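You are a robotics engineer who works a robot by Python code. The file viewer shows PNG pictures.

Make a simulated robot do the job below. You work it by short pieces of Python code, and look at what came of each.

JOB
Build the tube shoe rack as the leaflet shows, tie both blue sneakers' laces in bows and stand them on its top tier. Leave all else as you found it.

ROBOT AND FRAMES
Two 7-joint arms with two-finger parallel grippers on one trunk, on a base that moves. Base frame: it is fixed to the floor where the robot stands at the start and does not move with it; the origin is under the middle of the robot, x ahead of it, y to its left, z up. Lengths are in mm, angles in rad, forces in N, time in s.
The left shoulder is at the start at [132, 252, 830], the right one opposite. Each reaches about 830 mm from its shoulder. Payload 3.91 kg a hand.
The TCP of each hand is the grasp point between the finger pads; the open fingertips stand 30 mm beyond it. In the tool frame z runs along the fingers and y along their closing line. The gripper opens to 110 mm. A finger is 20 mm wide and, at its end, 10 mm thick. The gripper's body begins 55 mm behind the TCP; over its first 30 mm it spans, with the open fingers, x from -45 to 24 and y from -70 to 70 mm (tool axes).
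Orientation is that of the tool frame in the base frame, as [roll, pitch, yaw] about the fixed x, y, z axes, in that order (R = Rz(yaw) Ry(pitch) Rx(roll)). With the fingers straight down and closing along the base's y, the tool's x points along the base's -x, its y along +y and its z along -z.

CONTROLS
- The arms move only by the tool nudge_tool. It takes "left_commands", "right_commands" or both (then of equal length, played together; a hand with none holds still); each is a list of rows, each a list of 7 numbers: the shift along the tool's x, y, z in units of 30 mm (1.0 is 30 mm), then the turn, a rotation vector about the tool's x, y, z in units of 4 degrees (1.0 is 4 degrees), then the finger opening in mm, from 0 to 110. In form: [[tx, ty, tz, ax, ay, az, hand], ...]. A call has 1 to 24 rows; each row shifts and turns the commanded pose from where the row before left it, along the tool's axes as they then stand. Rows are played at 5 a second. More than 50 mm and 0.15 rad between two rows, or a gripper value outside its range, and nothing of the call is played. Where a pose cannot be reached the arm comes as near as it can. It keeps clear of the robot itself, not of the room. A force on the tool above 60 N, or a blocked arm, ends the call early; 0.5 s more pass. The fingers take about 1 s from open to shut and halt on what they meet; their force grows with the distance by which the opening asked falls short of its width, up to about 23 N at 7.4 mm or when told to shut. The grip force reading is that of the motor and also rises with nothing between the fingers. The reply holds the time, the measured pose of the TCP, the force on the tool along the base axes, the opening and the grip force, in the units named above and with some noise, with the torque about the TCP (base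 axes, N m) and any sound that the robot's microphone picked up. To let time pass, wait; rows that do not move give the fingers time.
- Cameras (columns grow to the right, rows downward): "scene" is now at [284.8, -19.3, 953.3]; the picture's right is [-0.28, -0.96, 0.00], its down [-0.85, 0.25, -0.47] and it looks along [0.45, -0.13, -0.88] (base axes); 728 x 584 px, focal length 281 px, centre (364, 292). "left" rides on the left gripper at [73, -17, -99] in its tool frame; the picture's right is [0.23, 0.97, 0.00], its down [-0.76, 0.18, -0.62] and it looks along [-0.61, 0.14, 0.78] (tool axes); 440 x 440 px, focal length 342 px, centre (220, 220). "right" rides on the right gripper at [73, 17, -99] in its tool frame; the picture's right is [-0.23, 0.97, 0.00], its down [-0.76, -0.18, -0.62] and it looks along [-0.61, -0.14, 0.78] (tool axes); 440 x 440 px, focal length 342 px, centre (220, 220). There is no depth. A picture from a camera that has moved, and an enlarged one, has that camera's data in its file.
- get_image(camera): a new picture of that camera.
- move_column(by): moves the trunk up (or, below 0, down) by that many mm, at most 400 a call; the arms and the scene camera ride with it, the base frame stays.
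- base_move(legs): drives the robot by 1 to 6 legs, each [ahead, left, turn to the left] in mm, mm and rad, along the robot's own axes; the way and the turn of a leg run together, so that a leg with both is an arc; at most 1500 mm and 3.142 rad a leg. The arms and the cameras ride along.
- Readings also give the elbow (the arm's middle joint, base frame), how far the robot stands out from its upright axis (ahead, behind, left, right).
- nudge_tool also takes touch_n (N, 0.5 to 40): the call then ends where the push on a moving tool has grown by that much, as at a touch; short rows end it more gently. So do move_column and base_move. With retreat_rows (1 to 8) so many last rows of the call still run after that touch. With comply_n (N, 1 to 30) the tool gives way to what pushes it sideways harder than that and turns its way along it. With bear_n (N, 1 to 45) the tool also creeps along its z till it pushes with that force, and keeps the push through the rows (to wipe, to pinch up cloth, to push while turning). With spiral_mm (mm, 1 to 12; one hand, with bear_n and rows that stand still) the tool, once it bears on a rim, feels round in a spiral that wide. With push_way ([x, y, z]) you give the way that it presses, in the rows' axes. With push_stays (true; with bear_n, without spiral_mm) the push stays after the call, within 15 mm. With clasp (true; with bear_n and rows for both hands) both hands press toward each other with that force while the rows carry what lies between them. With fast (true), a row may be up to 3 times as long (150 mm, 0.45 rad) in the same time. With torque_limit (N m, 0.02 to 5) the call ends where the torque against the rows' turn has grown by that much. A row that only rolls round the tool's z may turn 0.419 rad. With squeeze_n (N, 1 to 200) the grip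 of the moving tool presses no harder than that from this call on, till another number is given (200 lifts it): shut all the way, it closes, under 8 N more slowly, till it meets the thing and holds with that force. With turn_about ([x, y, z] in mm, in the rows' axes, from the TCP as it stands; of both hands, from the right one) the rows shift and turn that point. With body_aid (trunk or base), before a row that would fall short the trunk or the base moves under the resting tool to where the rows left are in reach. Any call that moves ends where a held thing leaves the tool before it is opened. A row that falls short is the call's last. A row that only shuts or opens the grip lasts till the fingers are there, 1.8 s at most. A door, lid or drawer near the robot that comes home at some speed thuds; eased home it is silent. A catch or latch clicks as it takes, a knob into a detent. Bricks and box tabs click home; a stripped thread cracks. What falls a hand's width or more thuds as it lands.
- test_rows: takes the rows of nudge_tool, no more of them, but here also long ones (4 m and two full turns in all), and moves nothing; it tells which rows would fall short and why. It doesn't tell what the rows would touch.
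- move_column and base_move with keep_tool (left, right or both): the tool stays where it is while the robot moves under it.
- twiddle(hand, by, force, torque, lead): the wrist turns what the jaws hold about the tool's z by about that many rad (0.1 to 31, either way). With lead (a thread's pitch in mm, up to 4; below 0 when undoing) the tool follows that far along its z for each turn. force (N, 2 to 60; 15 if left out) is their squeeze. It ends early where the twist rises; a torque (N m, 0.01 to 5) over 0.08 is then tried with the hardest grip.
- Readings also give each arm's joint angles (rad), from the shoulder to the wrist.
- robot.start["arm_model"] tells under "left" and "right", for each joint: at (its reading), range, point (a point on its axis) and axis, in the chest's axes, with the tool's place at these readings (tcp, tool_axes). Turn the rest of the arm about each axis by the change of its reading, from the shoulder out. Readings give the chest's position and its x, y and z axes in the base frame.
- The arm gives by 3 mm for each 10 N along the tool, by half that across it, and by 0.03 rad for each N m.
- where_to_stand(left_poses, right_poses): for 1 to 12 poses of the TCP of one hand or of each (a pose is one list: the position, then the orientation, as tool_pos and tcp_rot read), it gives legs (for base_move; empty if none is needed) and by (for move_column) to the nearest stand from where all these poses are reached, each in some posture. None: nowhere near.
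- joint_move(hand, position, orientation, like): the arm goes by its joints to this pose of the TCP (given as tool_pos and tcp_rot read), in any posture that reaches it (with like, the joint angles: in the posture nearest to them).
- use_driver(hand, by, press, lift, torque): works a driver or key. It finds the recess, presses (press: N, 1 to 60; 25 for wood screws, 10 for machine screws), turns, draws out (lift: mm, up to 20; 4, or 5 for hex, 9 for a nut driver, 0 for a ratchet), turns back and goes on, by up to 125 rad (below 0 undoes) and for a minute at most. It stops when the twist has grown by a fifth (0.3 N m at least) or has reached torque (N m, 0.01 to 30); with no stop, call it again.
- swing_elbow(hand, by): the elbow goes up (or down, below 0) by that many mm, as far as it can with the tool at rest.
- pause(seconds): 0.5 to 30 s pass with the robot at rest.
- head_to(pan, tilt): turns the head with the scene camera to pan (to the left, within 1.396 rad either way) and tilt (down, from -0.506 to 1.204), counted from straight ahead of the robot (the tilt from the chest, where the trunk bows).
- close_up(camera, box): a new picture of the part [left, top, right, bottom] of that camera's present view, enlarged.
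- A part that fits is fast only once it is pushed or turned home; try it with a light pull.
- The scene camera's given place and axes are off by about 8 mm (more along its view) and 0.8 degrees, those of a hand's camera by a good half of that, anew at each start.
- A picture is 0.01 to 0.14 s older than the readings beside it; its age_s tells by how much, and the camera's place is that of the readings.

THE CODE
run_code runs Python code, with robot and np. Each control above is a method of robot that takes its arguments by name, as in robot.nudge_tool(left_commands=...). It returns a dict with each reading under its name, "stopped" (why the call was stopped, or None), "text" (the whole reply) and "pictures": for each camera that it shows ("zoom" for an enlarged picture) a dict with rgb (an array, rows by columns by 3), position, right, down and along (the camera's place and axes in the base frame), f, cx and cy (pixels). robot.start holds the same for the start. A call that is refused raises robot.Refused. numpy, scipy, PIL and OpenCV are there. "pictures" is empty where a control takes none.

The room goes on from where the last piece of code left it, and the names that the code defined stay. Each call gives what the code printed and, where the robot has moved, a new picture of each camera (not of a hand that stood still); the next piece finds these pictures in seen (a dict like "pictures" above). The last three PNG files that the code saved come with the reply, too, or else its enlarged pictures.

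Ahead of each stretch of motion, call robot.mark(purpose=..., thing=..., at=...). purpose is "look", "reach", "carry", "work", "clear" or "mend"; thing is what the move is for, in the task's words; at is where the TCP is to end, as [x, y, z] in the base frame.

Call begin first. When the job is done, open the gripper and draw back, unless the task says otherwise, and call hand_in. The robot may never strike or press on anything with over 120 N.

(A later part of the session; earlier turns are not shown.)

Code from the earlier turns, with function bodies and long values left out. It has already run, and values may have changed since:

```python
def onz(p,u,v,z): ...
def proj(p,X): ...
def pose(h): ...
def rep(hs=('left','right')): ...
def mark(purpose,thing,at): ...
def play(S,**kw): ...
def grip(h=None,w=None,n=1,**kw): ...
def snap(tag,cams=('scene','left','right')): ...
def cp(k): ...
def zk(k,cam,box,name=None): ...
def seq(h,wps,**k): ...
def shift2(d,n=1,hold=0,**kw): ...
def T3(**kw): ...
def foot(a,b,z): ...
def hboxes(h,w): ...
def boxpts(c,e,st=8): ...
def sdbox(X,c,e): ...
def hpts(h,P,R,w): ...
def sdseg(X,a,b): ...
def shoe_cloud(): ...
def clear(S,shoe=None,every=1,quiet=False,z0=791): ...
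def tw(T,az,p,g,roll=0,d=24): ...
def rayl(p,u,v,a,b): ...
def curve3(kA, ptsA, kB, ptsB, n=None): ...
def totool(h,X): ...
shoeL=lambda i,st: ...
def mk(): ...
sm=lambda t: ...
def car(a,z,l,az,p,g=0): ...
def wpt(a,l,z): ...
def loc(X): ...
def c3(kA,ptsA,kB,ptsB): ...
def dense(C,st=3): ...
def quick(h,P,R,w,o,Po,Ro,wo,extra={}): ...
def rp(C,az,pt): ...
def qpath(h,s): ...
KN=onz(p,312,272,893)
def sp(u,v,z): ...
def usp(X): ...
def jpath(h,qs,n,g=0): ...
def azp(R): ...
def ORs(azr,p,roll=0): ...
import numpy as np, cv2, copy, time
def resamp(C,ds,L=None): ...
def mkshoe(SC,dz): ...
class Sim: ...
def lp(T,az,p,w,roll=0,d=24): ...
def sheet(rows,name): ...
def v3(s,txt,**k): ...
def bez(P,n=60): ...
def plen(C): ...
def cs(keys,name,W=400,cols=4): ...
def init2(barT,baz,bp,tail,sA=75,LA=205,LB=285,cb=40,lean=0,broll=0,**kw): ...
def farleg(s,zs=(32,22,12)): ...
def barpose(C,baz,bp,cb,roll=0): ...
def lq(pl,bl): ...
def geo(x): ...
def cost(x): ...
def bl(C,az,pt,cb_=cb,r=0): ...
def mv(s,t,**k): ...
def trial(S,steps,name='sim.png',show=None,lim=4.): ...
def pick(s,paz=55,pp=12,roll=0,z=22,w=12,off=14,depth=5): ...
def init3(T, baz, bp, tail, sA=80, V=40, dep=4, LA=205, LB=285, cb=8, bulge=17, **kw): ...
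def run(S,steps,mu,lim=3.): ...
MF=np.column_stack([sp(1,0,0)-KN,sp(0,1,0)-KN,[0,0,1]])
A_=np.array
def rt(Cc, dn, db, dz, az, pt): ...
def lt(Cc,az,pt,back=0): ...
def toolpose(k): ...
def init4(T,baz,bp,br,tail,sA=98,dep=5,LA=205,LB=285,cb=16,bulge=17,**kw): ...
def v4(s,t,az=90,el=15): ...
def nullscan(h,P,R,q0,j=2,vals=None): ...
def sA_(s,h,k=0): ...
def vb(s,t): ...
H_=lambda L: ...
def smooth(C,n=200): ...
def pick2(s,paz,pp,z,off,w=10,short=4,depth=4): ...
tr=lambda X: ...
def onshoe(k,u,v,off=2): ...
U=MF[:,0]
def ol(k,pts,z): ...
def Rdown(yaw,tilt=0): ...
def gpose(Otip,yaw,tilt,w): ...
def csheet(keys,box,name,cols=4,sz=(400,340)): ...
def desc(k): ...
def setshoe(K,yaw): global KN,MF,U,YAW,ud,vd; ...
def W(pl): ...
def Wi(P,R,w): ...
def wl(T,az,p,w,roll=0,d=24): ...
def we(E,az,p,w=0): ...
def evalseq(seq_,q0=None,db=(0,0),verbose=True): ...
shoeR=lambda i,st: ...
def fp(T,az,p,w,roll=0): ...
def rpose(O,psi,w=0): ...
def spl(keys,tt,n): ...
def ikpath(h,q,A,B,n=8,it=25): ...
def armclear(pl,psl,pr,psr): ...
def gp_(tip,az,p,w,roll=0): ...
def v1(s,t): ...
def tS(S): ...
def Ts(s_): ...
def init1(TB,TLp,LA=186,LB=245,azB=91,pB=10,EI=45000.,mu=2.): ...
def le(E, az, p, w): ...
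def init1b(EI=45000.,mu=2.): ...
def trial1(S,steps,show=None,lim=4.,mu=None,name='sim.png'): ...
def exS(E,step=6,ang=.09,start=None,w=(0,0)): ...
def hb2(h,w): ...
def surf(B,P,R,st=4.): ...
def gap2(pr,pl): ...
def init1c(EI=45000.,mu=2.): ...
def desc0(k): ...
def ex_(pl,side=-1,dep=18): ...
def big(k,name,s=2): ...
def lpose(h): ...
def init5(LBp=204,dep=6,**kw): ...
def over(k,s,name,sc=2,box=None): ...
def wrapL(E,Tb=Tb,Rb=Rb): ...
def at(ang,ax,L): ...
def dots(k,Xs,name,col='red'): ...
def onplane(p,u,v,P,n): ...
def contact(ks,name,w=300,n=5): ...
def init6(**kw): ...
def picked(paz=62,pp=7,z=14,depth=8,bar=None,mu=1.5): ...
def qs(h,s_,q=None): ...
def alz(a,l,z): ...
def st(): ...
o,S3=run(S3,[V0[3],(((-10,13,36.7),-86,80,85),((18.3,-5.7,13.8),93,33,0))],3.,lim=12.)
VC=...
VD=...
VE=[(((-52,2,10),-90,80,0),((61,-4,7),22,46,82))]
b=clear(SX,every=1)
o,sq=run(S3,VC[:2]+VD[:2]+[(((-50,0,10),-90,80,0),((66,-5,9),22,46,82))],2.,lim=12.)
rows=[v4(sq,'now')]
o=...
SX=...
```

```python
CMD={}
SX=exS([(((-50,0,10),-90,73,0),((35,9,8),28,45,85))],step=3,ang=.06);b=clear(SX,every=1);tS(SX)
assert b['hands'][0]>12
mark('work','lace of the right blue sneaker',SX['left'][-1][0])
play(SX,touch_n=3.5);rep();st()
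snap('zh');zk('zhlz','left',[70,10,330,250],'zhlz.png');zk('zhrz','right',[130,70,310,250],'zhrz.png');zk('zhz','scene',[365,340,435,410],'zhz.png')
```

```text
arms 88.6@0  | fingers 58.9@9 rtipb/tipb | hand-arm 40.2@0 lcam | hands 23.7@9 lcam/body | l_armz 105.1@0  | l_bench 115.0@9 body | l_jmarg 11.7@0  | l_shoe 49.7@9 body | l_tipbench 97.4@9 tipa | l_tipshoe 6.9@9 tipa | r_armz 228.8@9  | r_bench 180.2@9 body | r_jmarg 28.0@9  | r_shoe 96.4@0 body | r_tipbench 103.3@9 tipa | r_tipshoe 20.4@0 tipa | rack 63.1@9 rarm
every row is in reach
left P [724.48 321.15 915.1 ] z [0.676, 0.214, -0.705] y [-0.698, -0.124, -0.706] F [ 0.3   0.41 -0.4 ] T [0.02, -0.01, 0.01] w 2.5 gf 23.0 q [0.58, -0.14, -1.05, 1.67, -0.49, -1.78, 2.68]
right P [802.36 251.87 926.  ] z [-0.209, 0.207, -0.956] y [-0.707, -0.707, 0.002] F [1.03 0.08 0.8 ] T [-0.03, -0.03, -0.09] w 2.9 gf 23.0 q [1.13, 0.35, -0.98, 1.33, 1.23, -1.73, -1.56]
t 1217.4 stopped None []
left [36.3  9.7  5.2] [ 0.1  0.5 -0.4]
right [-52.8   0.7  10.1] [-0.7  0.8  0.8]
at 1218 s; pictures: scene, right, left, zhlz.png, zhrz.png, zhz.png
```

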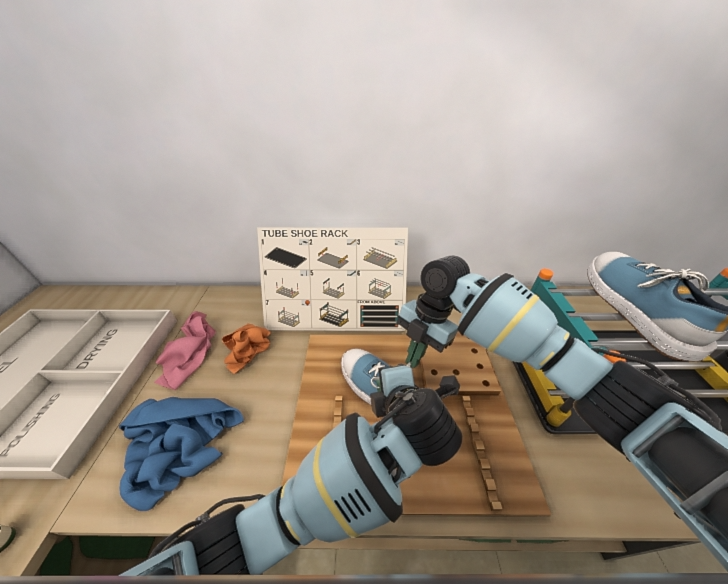

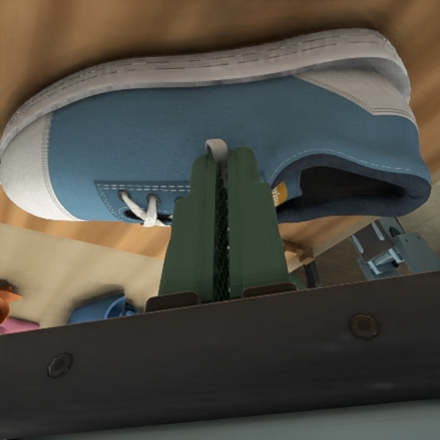

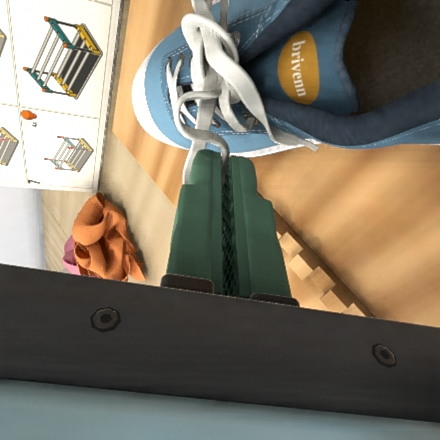

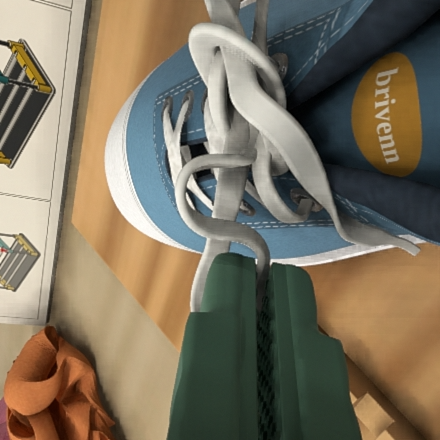

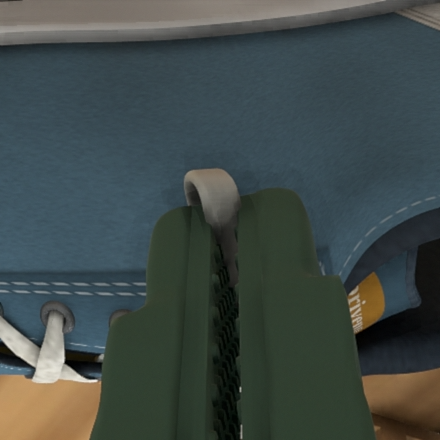

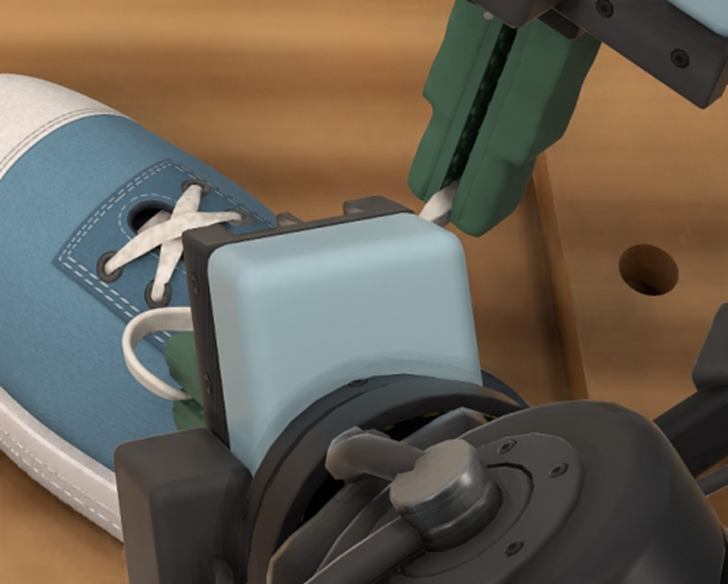

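```python
zk('zhlz2','left',[160,0,270,110],'zhlz2.png')
p=cp('zhl');print(usp(p['position']))
for uv in[(224,0),(223,30),(200,15)]:
    print(uv,[usp(onz(p,*uv,KN[2]+z)).tolist() for z in(10,4,0,-5,-10)])
for X in[(-24.3,-5.2,5),(-27.1,-3.5,0),(-29.9,-1.8,-5),(-32.8,-.1,-10),(0,0,0)]: print(X,proj(p,sp(*X)).round())
```

```text
[  7.  -97.  101.5]
(224, 0) [[-22.4, -13.4, 10.0], [-24.3, -7.9, 4.0], [-25.6, -4.2, 0.0], [-27.2, 0.4, -5.0], [-28.8, 4.9, -10.0]]
(223, 30) [[-14.6, -10.7, 10.0], [-16.0, -5.0, 4.0], [-17.0, -1.2, 0.0], [-18.2, 3.5, -5.0], [-19.3, 8.2, -10.0]]
(200, 15) [[-21.7, -1.4, 10.0], [-23.6, 4.9, 4.0], [-24.9, 9.0, 0.0], [-26.4, 14.3, -5.0], [-28.0, 19.5, -10.0]]
(-24.3, -5.2, 5) [216.   3.]
(-27.1, -3.5, 0) [222.  -4.]
(-29.9, -1.8, -5) [227. -11.]
(-32.8, -0.1, -10) [231. -17.]
(0, 0, 0) [230.  80.]
at 1218 s; pictures: zhlz2.png
```

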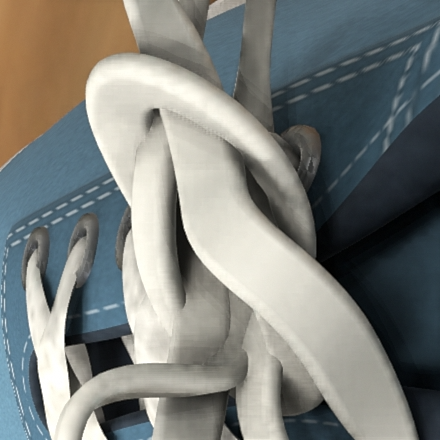

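```python
CMD={}
P,R=pose('left');T0=usp(P+24*R[:,2]);zl=MF.T@R[:,2]
mark('mend','lace of the right blue sneaker',wl((52,-12,24),26,46,8,80)[0])
S={'left':seq('left',[wl((52,2,8),26,46,0,82)],step=5,ang=.08)};play(S,touch_n=3.5)
grip('left',7)
Tn=A_([52,2,8.])-22*lp((0,0,0),26,46,3,82)[1][:,2];print(Tn.round())
S={'left':seq('left',[wl(Tn,26,46,7,80)],step=4,ang=.08)};b=clear(S,every=2);play(S,touch_n=3.5);rep();st()
snap('zi');zk('zilz','left',[100,0,330,230],'zilz.png');zk('ziz','scene',[360,345,430,415],'ziz.png')
```

```text
[ 59. -12.  24.]
arms 103.2@0  | fingers 77.9@0 ltipb/tipb | hand-arm 49.2@6 lcam | hands 41.6@0 lcam/body | l_armz 102.9@0  | l_bench 117.7@0 body | l_jmarg 10.7@6  | l_shoe 65.8@0 body | l_tipbench 96.9@0 tipa | l_tipshoe 22.1@0 tipa | rack 63.8@6 rarm
left P [692.06 321.97 934.2 ] z [0.66, 0.224, -0.718] y [-0.723, -0.07, -0.687] F [-0.85  0.06 -0.5 ] T [0.01, -0.02, -0.03] w 7.1 gf 0.0 q [0.57, -0.14, -1.1, 1.78, -0.5, -1.91, 2.62]
right P [802.26 252.13 926.2 ] z [-0.209, 0.206, -0.956] y [-0.706, -0.709, 0.002] F [ 0.41 -0.08 -0.1 ] T [0.02, -0.03, -0.02] w 2.9 gf 22.5 q [1.14, 0.35, -0.98, 1.33, 1.23, -1.73, -1.56]
t 1221.9 stopped None []
left [ 60.3 -12.7  24. ] [ 0.6 -0.6 -0.5]
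right [-52.6   0.8  10.3] [-0.3  0.2 -0.1]
at 1223 s; pictures: scene, left, zilz.png, ziz.png
```

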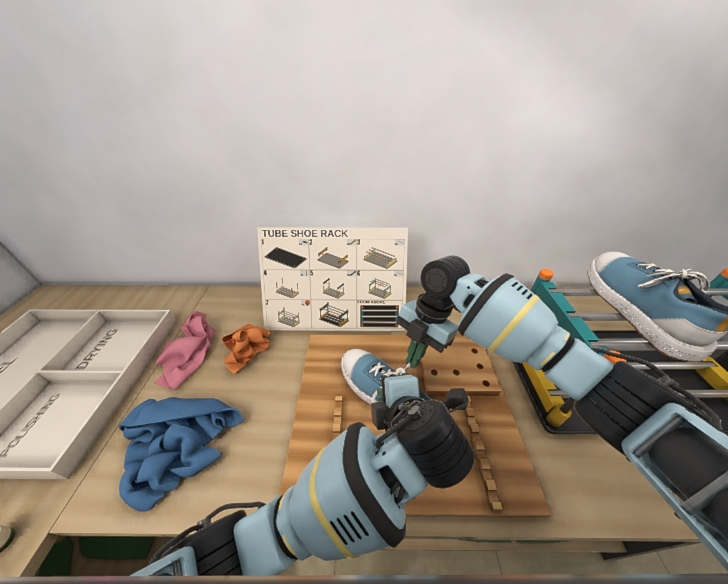

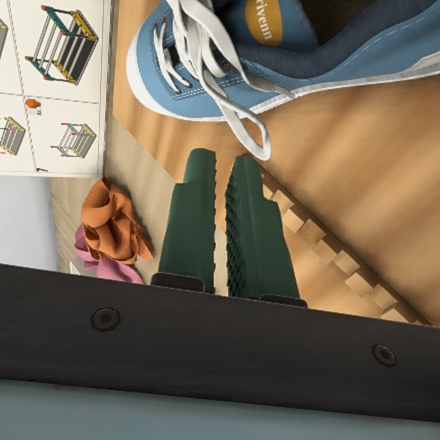

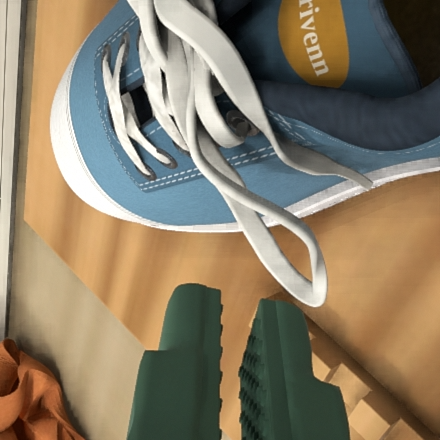

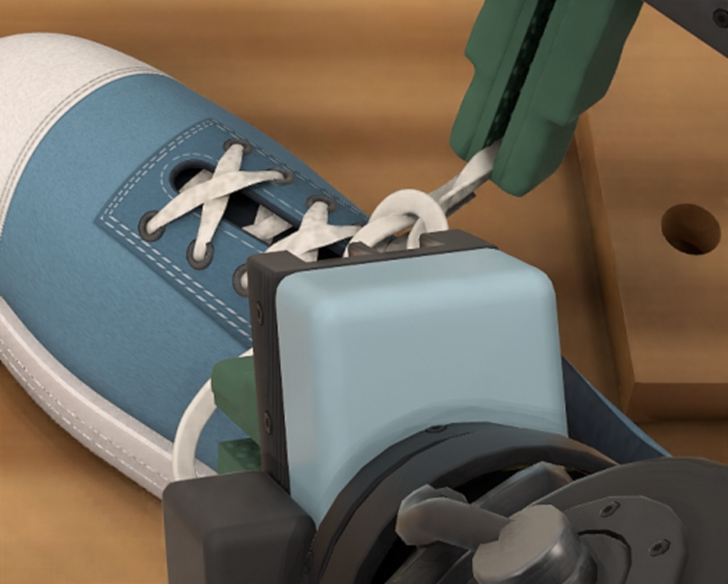

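```python
for z in(4,0,-4,-8): print(z,usp(onz(cp('ziz'),478,192,KN[2]+z)))
CMD={}
sl=seq('left',[wl((60,-5,32),58,54,10,40),wl((54,8,30),90,58,12,0)],step=10,ang=.12,blend=0)
S={'left':sl};b=clear(S,every=1);tS(S);print(len(sl))
assert b['hands'][0]>15
mark('reach','lace of the right blue sneaker',wl((45,10,-5),90,58,12)[0])
play(S,touch_n=5);rep();st()
snap('zj');zk('zjlz','left',[120,20,330,230],'zjlz.png');zk('zjz','scene',[360,345,430,415],'zjz.png')
```

```text
4 [-38.3  -1.1   4. ]
0 [-40.6   0.2   0. ]
-4 [-43.    1.6  -4. ]
-8 [-45.4   3.   -8. ]
arms 112.4@0  | fingers 83.8@15 ltipb/tipa | hand-arm 55.4@0 lcam | hands 66.4@0 rbody/cam | l_armz 103.5@0  | l_bench 132.0@0 body | l_jmarg 10.9@0  | l_shoe 86.4@0 body | l_tipbench 111.5@0 tipa | l_tipshoe 37.2@0 tipa | rack 63.3@0 rarm
every row is in reach
21
left P [719.64 346.27 943.1 ] z [0.367, -0.379, -0.85] y [0.71, 0.704, -0.007] F [ 0.54 -0.03 -1.3 ] T [0.01, 0.0, 0.01] w 12.5 gf 0.0 q [1.06, 0.38, -1.28, 1.96, 0.66, -1.34, 0.63]
right P [802.17 251.95 926.4 ] z [-0.211, 0.205, -0.956] y [-0.705, -0.709, 0.003] F [-0.45  0.21 -0.4 ] T [0.03, -0.05, 0.02] w 2.9 gf 22.7 q [1.13, 0.35, -0.98, 1.33, 1.23, -1.73, -1.56]
t 1228.1 stopped None []
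left [52.7  8.8 29.7] [-0.4  0.4 -1.3]
right [-52.7   0.6  10.5] [ 0.5 -0.2 -0.4]
at 1228 s; pictures: scene, left, zjlz.png, zjz.png
```

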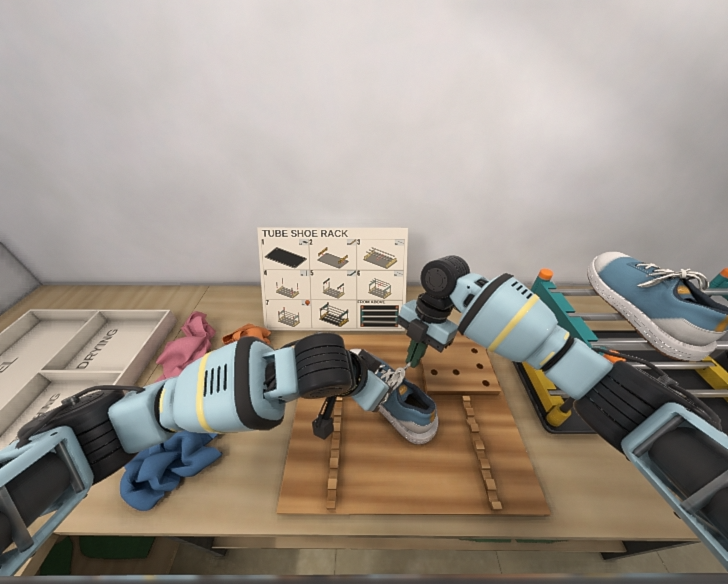

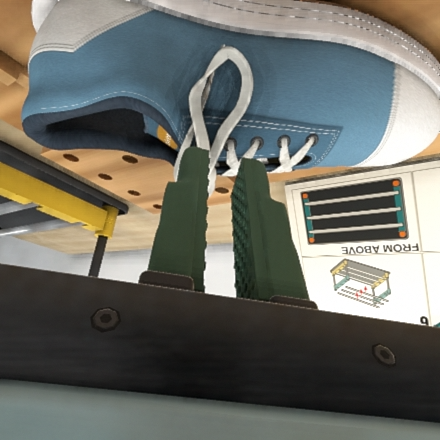

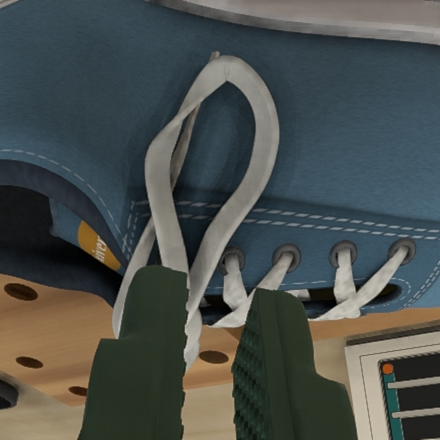

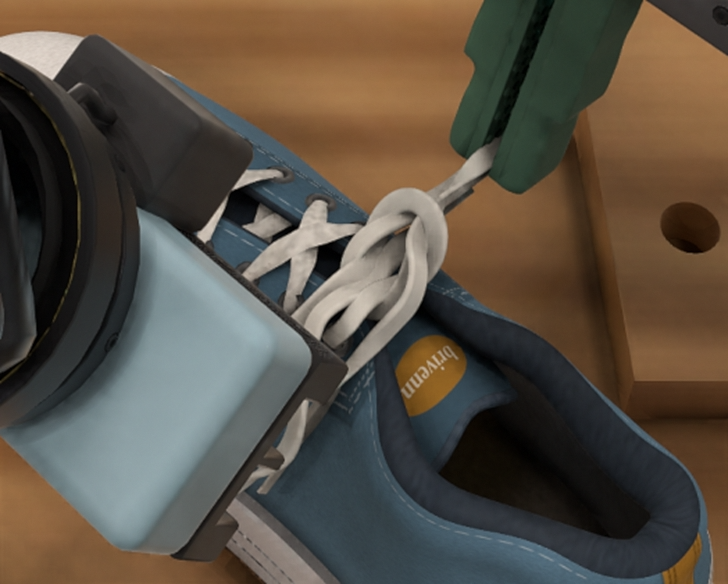

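```python
toe=[(192,345),(197,290),(210,250),(232,212),(256,180),(267,140),(262,100),(245,72),(228,68)]
heel=[(178,270),(168,225),(157,180),(163,148),(183,118),(203,88),(228,68)]
far=[(170,110),(195,155),(222,195),(250,230),(280,273),(303,295),(316,302)]
near=[(178,60),(188,110),(197,155),(215,180),(245,197),(285,216),(310,243),(320,275),(316,302)]
print('apex',usp(T3(zjlz=(228,66),zilz=(316,303))[0]),T3(zjlz=(228,66),zilz=(316,303))[1])
TO=usp(c3('zjlz',toe,'zilz',far));print(TO)
HE=usp(c3('zjlz',heel,'zilz',near));print(HE)
print(usp(c3('zjlz',toe,'zilz',near)))
zk('zjz2','scene',[380,355,420,395],'zjz2.png')
```

```text
apex [ 66.5   5.1 -26.1] [0.3, 0.3]
res [6.6, 0.0, 0.2, 0.2, 0.2, 0.0, 0.2, 0.0, 0.4]
[[  8.2  10.3   8.2]
 [ 18.8  10.3   0.5]
 [ 29.2  11.   -5.4]
 [ 36.4  14.2 -12.7]
 [ 41.7  18.2 -19.6]
 [ 50.4  18.1 -24.3]
 [ 59.4  14.3 -26.6]
 [ 65.1   8.9 -27.4]
 [ 66.1   5.1 -26.1]]
res [0.0, 0.2, 0.0, 0.2, 0.2, 0.2, 0.4]
[[ 27.3   3.9   0.9]
 [ 34.6  -0.6  -6.2]
 [ 42.5  -5.3 -12.3]
 [ 48.4  -5.3 -16.8]
 [ 54.3  -2.2 -21.1]
 [ 63.8   0.7 -21.4]
 [ 65.7   5.2 -26.5]]
res [8.4, 0.0, 0.0, 0.0, 0.4, 0.0, 0.2, 0.2, 0.4]
[[ -2.3  10.9   2.4]
 [ 16.6  10.4  -0.9]
 [ 27.6  11.1  -6.5]
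 [ 31.9  14.8 -16.2]
 [ 34.6  19.5 -25.1]
 [ 39.8  20.  -34.1]
 [ 47.8  16.  -38.4]
 [ 57.7   9.8 -35.2]
 [ 65.7   5.2 -26.5]]
at 1228 s; pictures: zjz2.png
```

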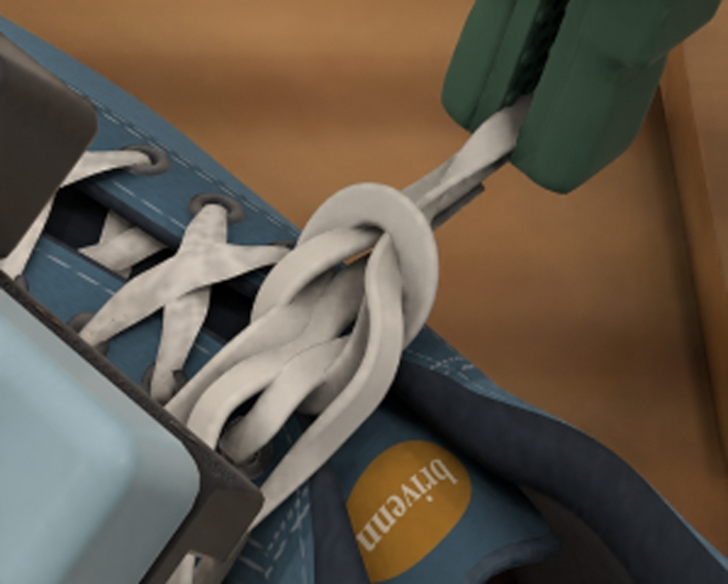

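```python
TG=A_([42.5,17,-20]);zg=lp(TG,90,50,14)[1][:,2]
sl=seq('left',[wl(TG-26*zg+[0,0,3],90,51,14),wl(TG-14*zg,90,50,14)],step=7,ang=.08,blend=6)
S={'left':sl};b=clear(S,every=1);tS(S);print(len(sl));clear({'left':[wl(TG,90,50,14)]})
play(S,touch_n=4);rep();st()
snap('zk');zk('zklz','left',[130,70,320,260],'zklz.png');zk('zkz','scene',[360,350,430,420],'zkz.png')
```

```text
arms 169.0@0  | fingers 82.7@7 rtipb/tipb | hand-arm 136.7@0 ldark | hands 96.3@0 ldark/dark | l_armz 181.2@7  | l_bench 107.2@7 cam | l_jmarg 52.6@4  | l_shoe 94.8@7 body | l_tipbench 81.7@7 tipa | l_tipshoe 14.9@7 tipb | rack 64.1@7 rarm
every row is in reach
8
arms 187.4@0  | fingers 76.8@0 rtipb/tipb | hand-arm 158.4@0 rdark | hands 99.4@0 ldark/dark | l_armz 177.8@0  | l_bench 96.5@0 cam | l_jmarg 62.3@0  | l_shoe 80.8@0 body | l_tipbench 71.0@0 tipb | l_tipshoe 1.8@0 tipb | rack 64.1@0 rarm
left P [724.69 351.76 903.3 ] z [0.444, -0.456, -0.771] y [0.711, 0.703, -0.007] F [-0.34 -0.5   0.1 ] T [0.01, 0.02, 0.0] w 13.6 gf 0.0 q [0.95, 0.44, -1.3, 1.94, 0.48, -1.11, 0.62]
right P [802.22 251.82 926.5 ] z [-0.209, 0.206, -0.956] y [-0.706, -0.709, 0.002] F [-0.27  0.13  1.  ] T [0.02, 0.0, 0.0] w 2.9 gf 22.9 q [1.13, 0.35, -0.98, 1.33, 1.23, -1.73, -1.56]
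t 1230.6 stopped None []
left [50.4 16.2 -8.2] [-0.1 -0.6  0.1]
right [-52.8   0.5  10.6] [ 0.3 -0.1  1. ]
at 1231 s; pictures: scene, left, zklz.png, zkz.png
```

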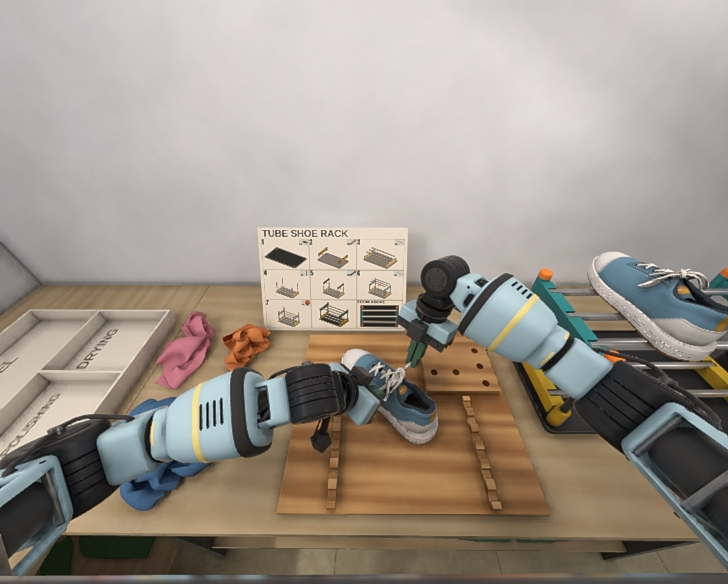

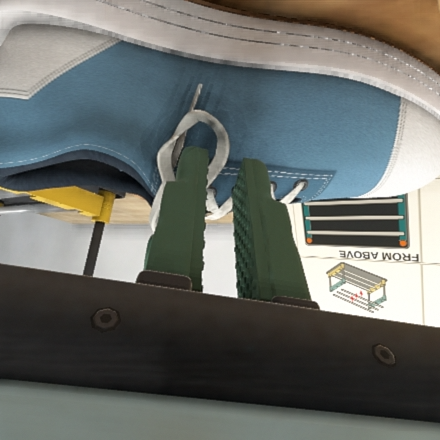

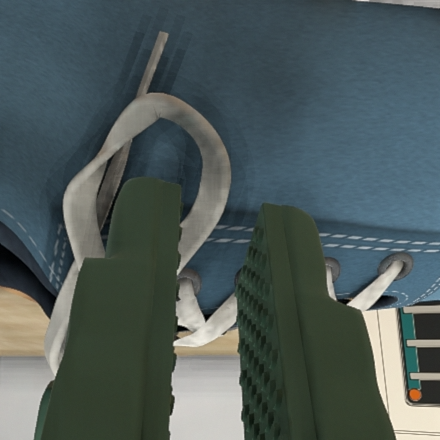

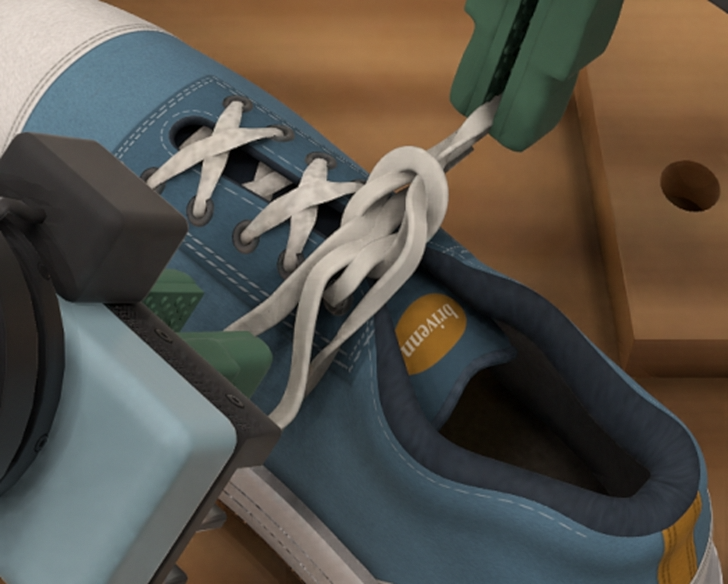

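```python
toe2=[(186,248),(203,220),(215,185),(213,150),(195,122),(165,103)]
heel2=[(90,255),(80,215),(88,180),(110,150),(135,115),(160,102)]
X=c3('zklz',toe2,'zilz',far);print(usp(X));print(np.round(totool('left',X),1))
X=c3('zklz',heel2,'zilz',near);print(usp(X));print(np.round(totool('left',X),1))
X=c3('zklz',toe2[:2],'zkz',[(320,270),(290,295),(260,318),(230,333),(200,350)]);print(usp(X))
Pl,Rl=pose('left');cl=[Pl+Rl@A_([10,y,30]) for y in(-16.8,-6.8,6.8,16.8)]
dots('zklz',np.array(cl),'a.png')
```

```text
res [0.2, 0.0, 0.2, 0.2, 0.2, 1.4]
[[ 37.   15.3 -14.1]
 [ 41.7  17.2 -18.8]
 [ 48.9  17.7 -23.2]
 [ 57.4  15.3 -25.9]
 [ 63.6  10.9 -27.2]
 [ 66.5   5.7 -27.4]]
[[ -6.6  -0.9  37.1]
 [  0.    1.1  37.7]
 [  8.4   1.6  36.5]
 [ 16.7  -0.8  33.2]
 [ 22.2  -5.3  30.3]
 [ 24.6 -10.5  28.6]]
res [0.2, 0.2, 0.0, 0.4, 2.4, 1.6]
[[ 37.4  -3.1  -8.5]
 [ 44.7  -6.  -13.4]
 [ 53.   -5.5 -17.2]
 [ 57.4  -2.4 -21.6]
 [ 58.9   1.5 -27.6]
 [ 59.6   5.  -31.1]]
[[ -9.8 -19.3  32.7]
 [ -1.  -22.2  31.8]
 [  7.7 -21.7  29.5]
 [ 13.9 -18.6  30. ]
 [ 18.9 -14.6  33.7]
 [ 21.6 -11.1  35.9]]
res [0.0, 0.0]
[[ 36.3  15.2 -14.4]
 [ 32.8  18.1 -22.4]]
at 1231 s; pictures: a.png
```

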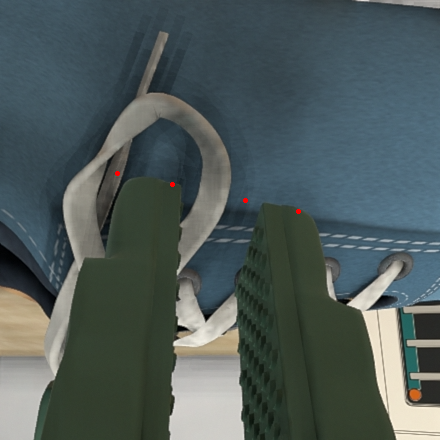

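```python
P,R=pose('left');CMD={}
S={'left':seq('left',[(P+R@A_([0,0,12.5]),R,13.6)],step=4)};play(S,touch_n=3);st()
snap('zl');zk('zllz','left',[130,90,320,280],'zllz.png')
grip('left',0);rep();st()
snap('zm');zk('zmlz','left',[130,90,320,280],'zmlz.png');zk('zmz','scene',[360,350,430,420],'zmz.png')
```

```text
left [ 42.2  18.7 -17. ] [-0.5 -0.2 -0.1]
right [-52.7   0.6  10.6] [ 0.6  0.5 -0.5]
left P [732.48 347.4  894.4 ] z [0.45, -0.458, -0.766] y [0.712, 0.703, -0.002] F [-0.86  0.29  0.4 ] T [0.01, -0.0, 0.0] w 2.6 gf 23.1 q [0.94, 0.42, -1.31, 1.89, 0.47, -1.08, 0.61]
right P [802.13 251.86 926.5 ] z [-0.209, 0.206, -0.956] y [-0.706, -0.709, 0.002] F [-0.1   0.27 -0.2 ] T [0.01, -0.0, 0.01] w 2.9 gf 22.9 q [1.13, 0.35, -0.98, 1.33, 1.23, -1.73, -1.56]
t 1232.5 stopped None []
left [ 41.7  18.7 -17. ] [ 0.8 -0.4  0.4]
right [-52.7   0.5  10.6] [ 0.3  0.1 -0.2]
at 1233 s; pictures: scene, left, zllz.png, zmlz.png, zmz.png
```

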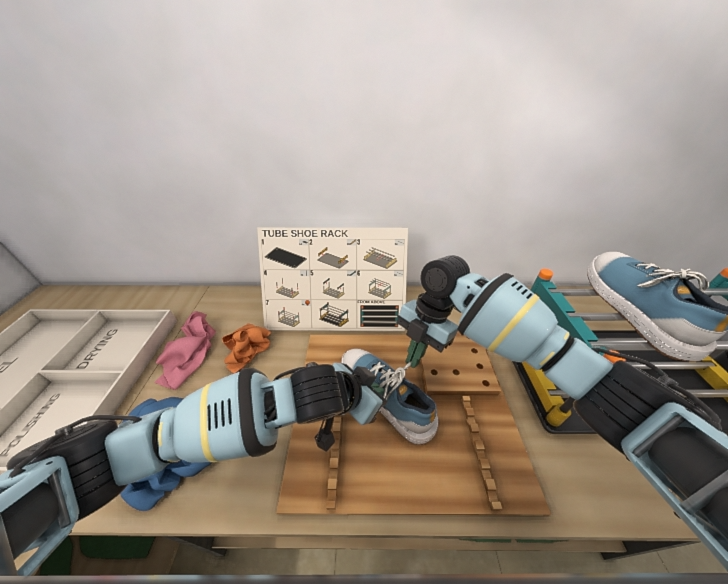

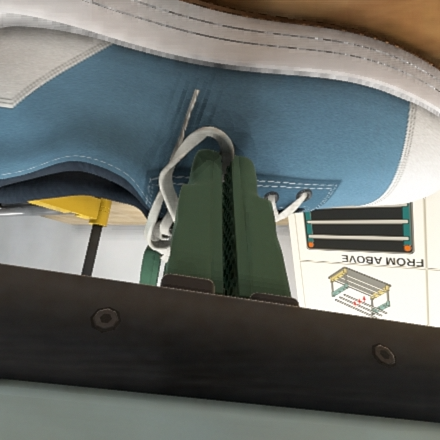

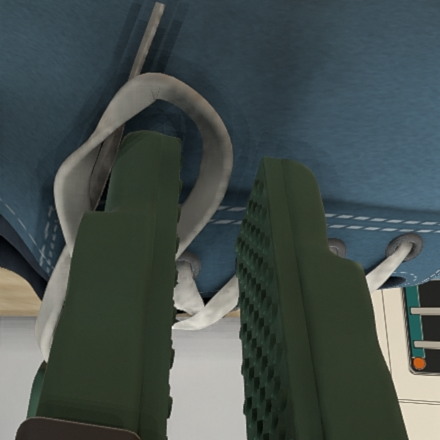

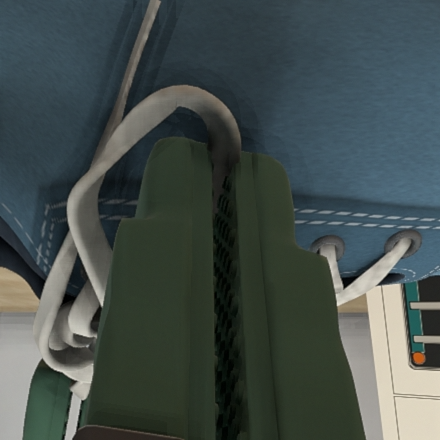

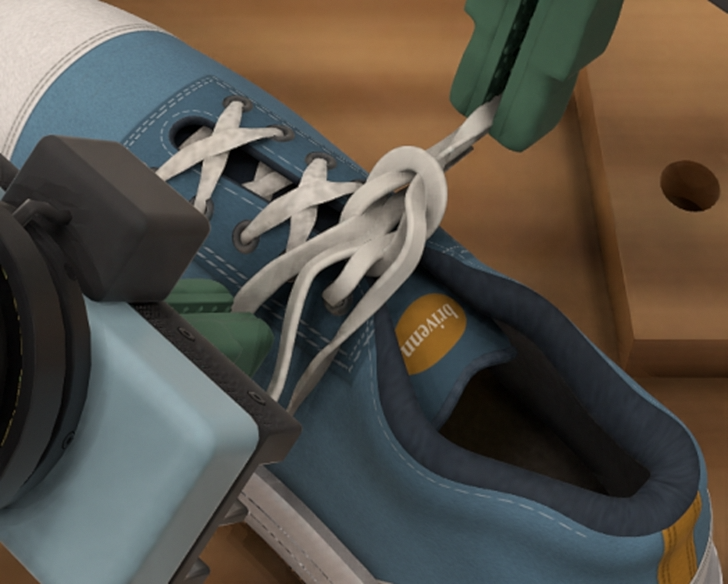

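```python
CMD={}
mark('work','lace of the right blue sneaker',wl((66,3,7),90,72,0)[0])
S={'left':seq('left',[wl((50,12,-3),90,60,0),wl((57,4,7),90,70,0),wl((62,3,7),90,72,0)],step=4,ang=.07,blend=4)};b=clear(S,every=1);tS(S)
play(S,touch_n=3.5);rep();st()
snap('zn');zk('znlz','left',[110,90,320,300],'znlz.png');zk('znz','scene',[365,340,435,410],'znz.png');zk('znrz','right',[130,70,310,250],'znrz.png')
```

```text
arms 126.2@10  | fingers 75.5@0 ltipb/tipb | hand-arm 123.6@10 ldark | hands 76.0@8 ldark/dark | l_armz 180.3@0  | l_bench 103.9@0 cam | l_jmarg 49.9@10  | l_shoe 83.9@0 body | l_tipbench 75.6@0 tipb | l_tipshoe 4.9@0 tipb | rack 63.9@0 rarm
every row is in reach
left P [711.55 343.05 922.5 ] z [0.215, -0.219, -0.952] y [0.703, 0.711, -0.005] F [-0.11  0.49  0.4 ] T [-0.0, -0.05, 0.04] w 2.6 gf 22.6 q [1.11, 0.28, -1.31, 1.83, 0.81, -1.51, 0.61]
right P [802.04 251.9  926.5 ] z [-0.209, 0.206, -0.956] y [-0.706, -0.709, 0.002] F [-0.06  0.58  1.  ] T [0.02, 0.01, -0.02] w 2.9 gf 23.1 q [1.14, 0.36, -0.98, 1.33, 1.23, -1.73, -1.55]
t 1235.1 stopped None []
left [61.4  0.9  6.7] [0.4 0.3 0.4]
right [-52.6   0.5  10.6] [0.5 0.4 1. ]
at 1235 s; pictures: scene, left, znlz.png, znz.png, znrz.png
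```

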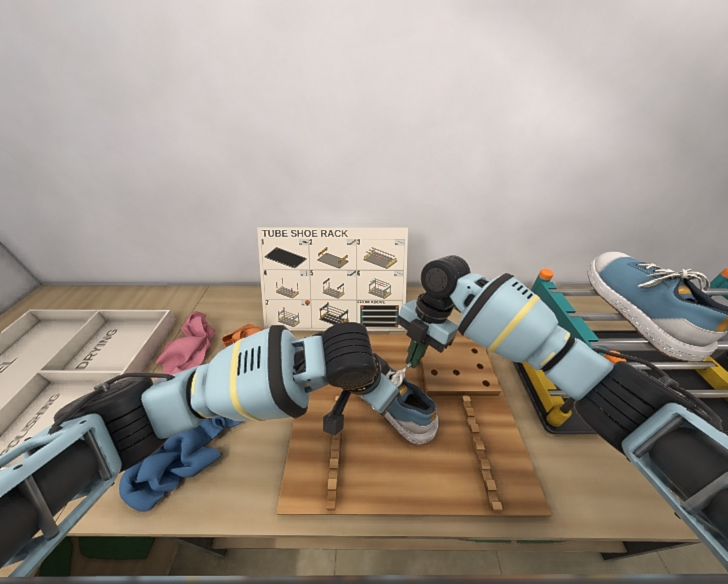

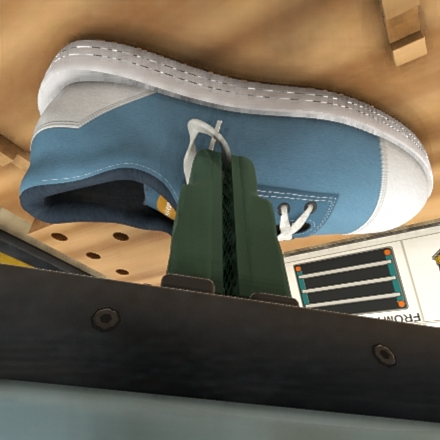

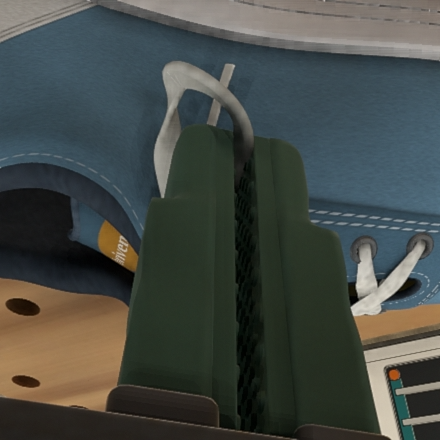

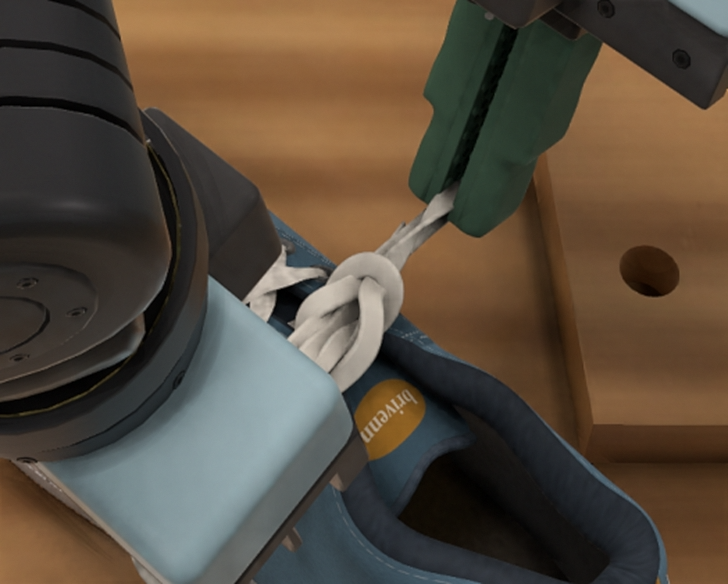

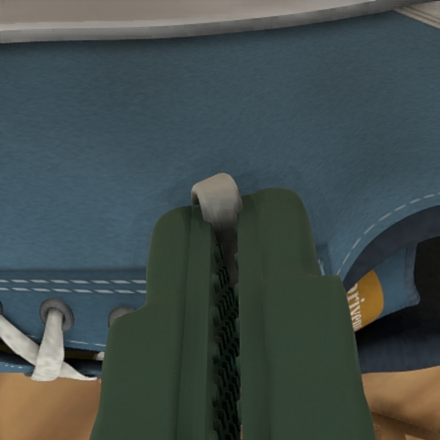

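```python
shift2({'right':-U*5,'left':U*8},n=5,hold=2,touch_n=9);CMD={};rep();st()
snap('zo');zk('zoz','scene',[375,345,425,395],'zoz.png');zk('zolz','left',[110,90,320,300],'zolz.png')
```

```text
left P [705.93 350.7  923.6 ] z [0.217, -0.223, -0.95] y [0.703, 0.711, -0.006] F [ 2.16 -3.2  -1.2 ] T [-0.05, -0.03, 0.01] w 2.6 gf 23.3 q [1.1, 0.3, -1.31, 1.86, 0.81, -1.51, 0.62]
right P [804.87 250.16 924.2 ] z [-0.211, 0.209, -0.955] y [-0.707, -0.707, 0.002] F [-2.2   3.11  0.1 ] T [0.1, 0.07, -0.01] w 2.9 gf 23.1 q [1.14, 0.35, -0.98, 1.32, 1.23, -1.73, -1.57]
t 1236.8 stopped None []
left [70.7  2.3  7.8] [-3.8 -0.7 -1.2]
right [-55.7   1.3   8.3] [3.8 0.6 0.1]
at 1237 s; pictures: scene, right, left, zoz.png, zolz.png
```

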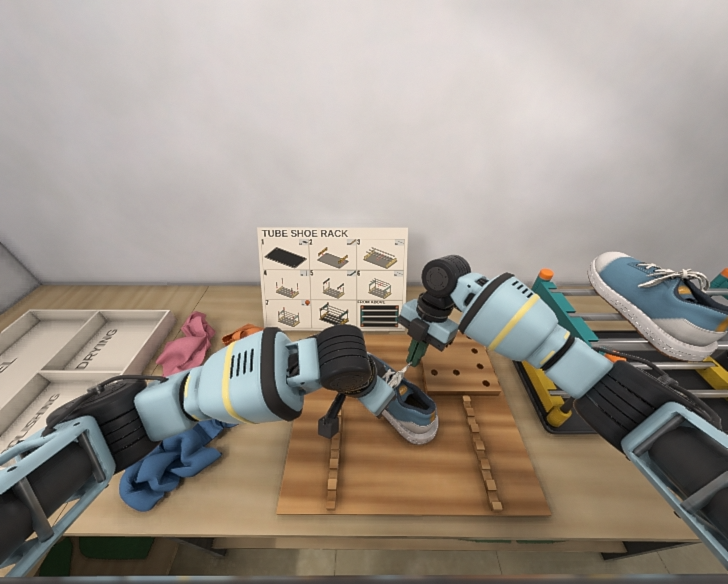

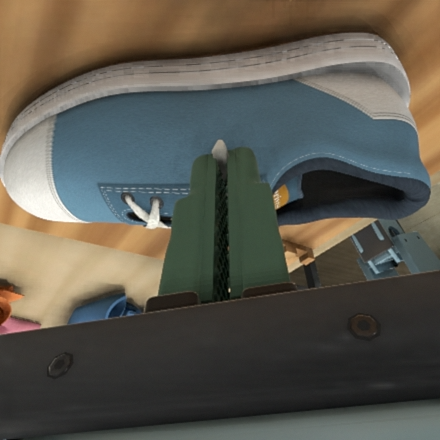

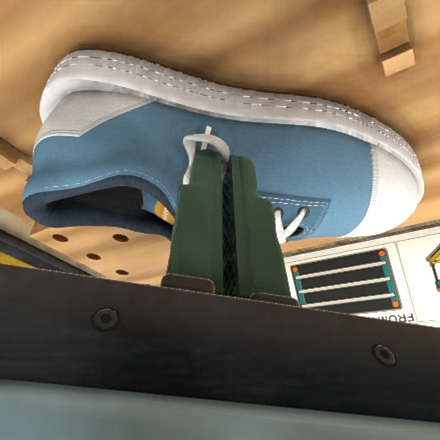

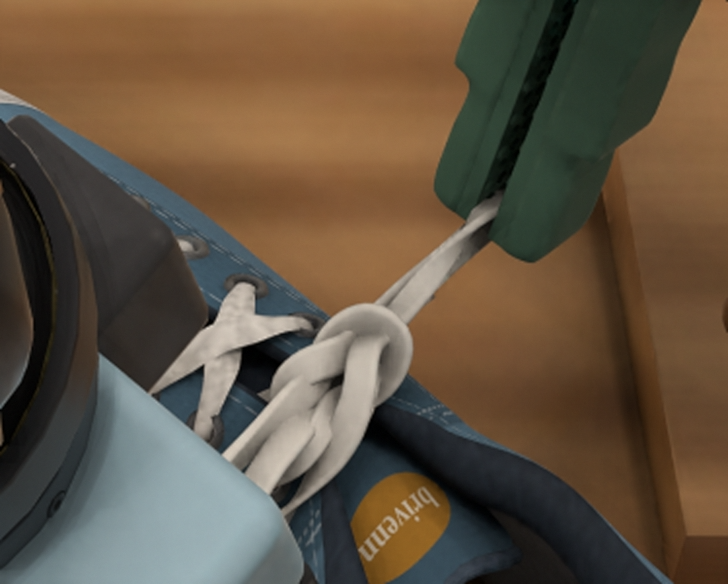

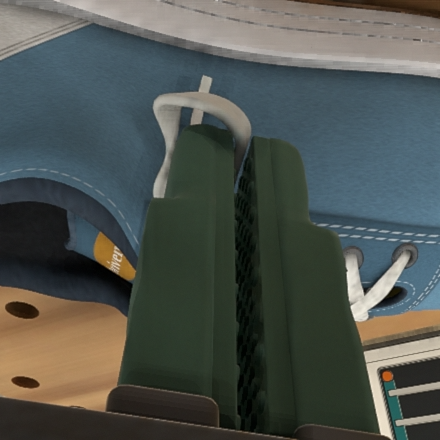

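```python
for z in(4,0,-4): print(z,usp(onz(cp('zoz'),435,298,KN[2]+z)),usp(onz(cp('znz'),404,224,KN[2]+z)),usp(onz(cp('zoz'),365,310,KN[2]+z+10)))
shift2({'right':-U*5,'left':U*4},n=5,hold=2,touch_n=14);CMD={};rep();st()
snap('zp');zk('zpz','scene',[375,345,425,395],'zpz.png');zk('zplz','left',[110,90,320,300],'zplz.png');zk('zprz','right',[150,90,290,230],'zprz.png')
```

```text
4 [-29.3  -1.    4. ] [-34.6   6.8   4. ] [-12.6   3.1  14. ]
0 [-31.6   0.4   0. ] [-37.    8.2   0. ] [-14.8   4.5  10. ]
-4 [-33.9   1.7  -4. ] [-39.3   9.6  -4. ] [-17.    5.9   6. ]
left P [703.4  351.42 922.  ] z [0.223, -0.229, -0.948] y [0.703, 0.711, -0.006] F [ 7.87 -6.59 -0.8 ] T [-0.16, -0.16, 0.01] w 2.6 gf 22.1 q [1.1, 0.31, -1.31, 1.88, 0.8, -1.51, 0.63]
right P [805.33 249.95 925.6 ] z [-0.221, 0.215, -0.951] y [-0.703, -0.711, 0.002] F [-7.18  6.16  1.1 ] T [0.23, 0.2, -0.02] w 2.4 gf 22.7 q [1.14, 0.35, -0.98, 1.3, 1.24, -1.73, -1.59]
t 1238.5 stopped None []
left [72.8  1.1  6.3] [-10.2   0.9  -0.8]
right [-56.    1.4   9.8] [ 9.4 -0.7  1.1]
at 1239 s; pictures: scene, left, zpz.png, zplz.png, zprz.png
```

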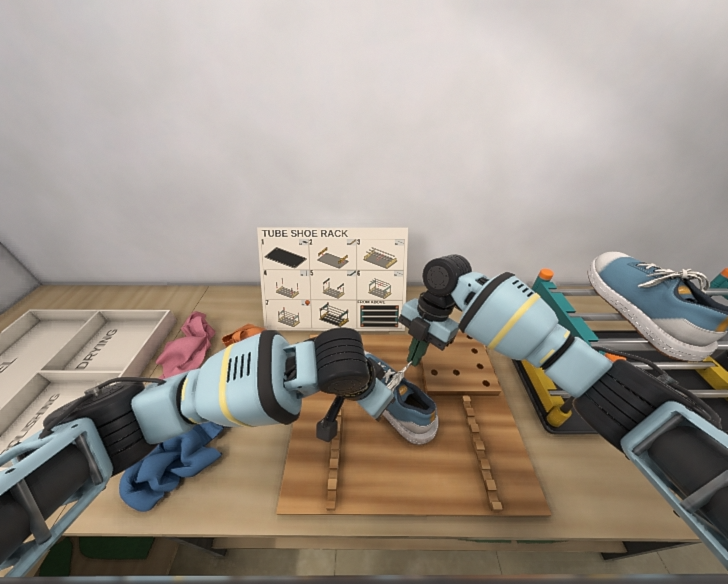

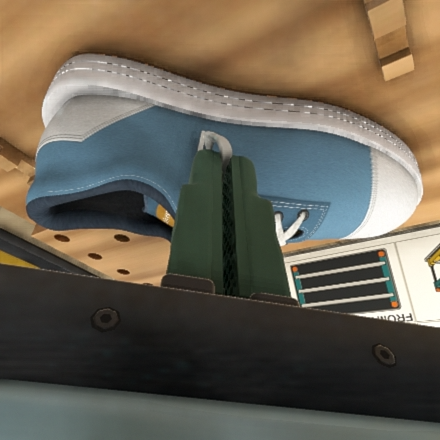

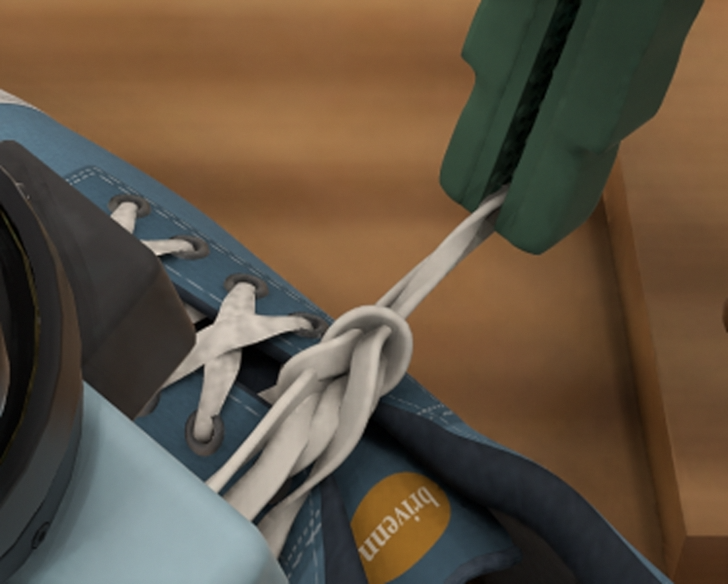

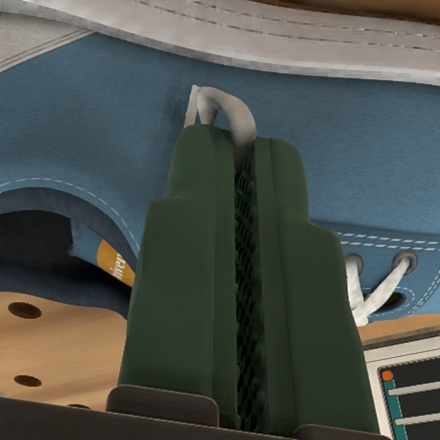

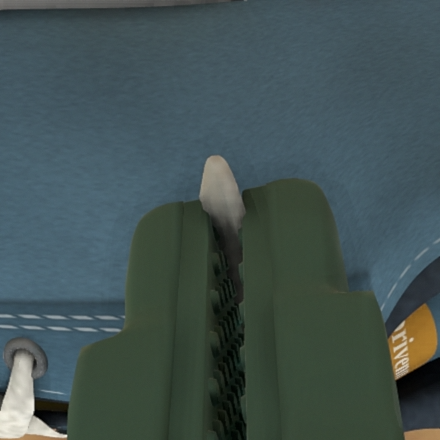

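```python
shift2({'right':-U*4.5,'left':U*4.5},n=4,hold=3,touch_n=12);CMD={};rep();st()
snap('zq');zk('zqz','scene',[375,345,425,395],'zqz.png');zk('zqlz','left',[110,90,320,300],'zqlz.png')
```

```text
left P [702.39 353.76 924.1 ] z [0.225, -0.231, -0.947] y [0.703, 0.711, -0.006] F [ 9.45 -9.85 -0.4 ] T [-0.21, -0.22, 0.0] w 2.6 gf 22.9 q [1.09, 0.32, -1.31, 1.89, 0.79, -1.51, 0.63]
right P [807.36 246.48 926.2 ] z [-0.224, 0.218, -0.95] y [-0.702, -0.712, 0.002] F [-9.74 10.65 -0.4 ] T [0.3, 0.32, 0.01] w 2.4 gf 23.6 q [1.15, 0.35, -0.97, 1.29, 1.25, -1.73, -1.6]
t 1240.1 stopped None []
left [75.1  2.   8.4] [-13.6  -0.3  -0.4]
right [-59.7   0.4  10.4] [14.4  0.6 -0.4]
at 1240 s; pictures: scene, zqz.png, zqlz.png
```

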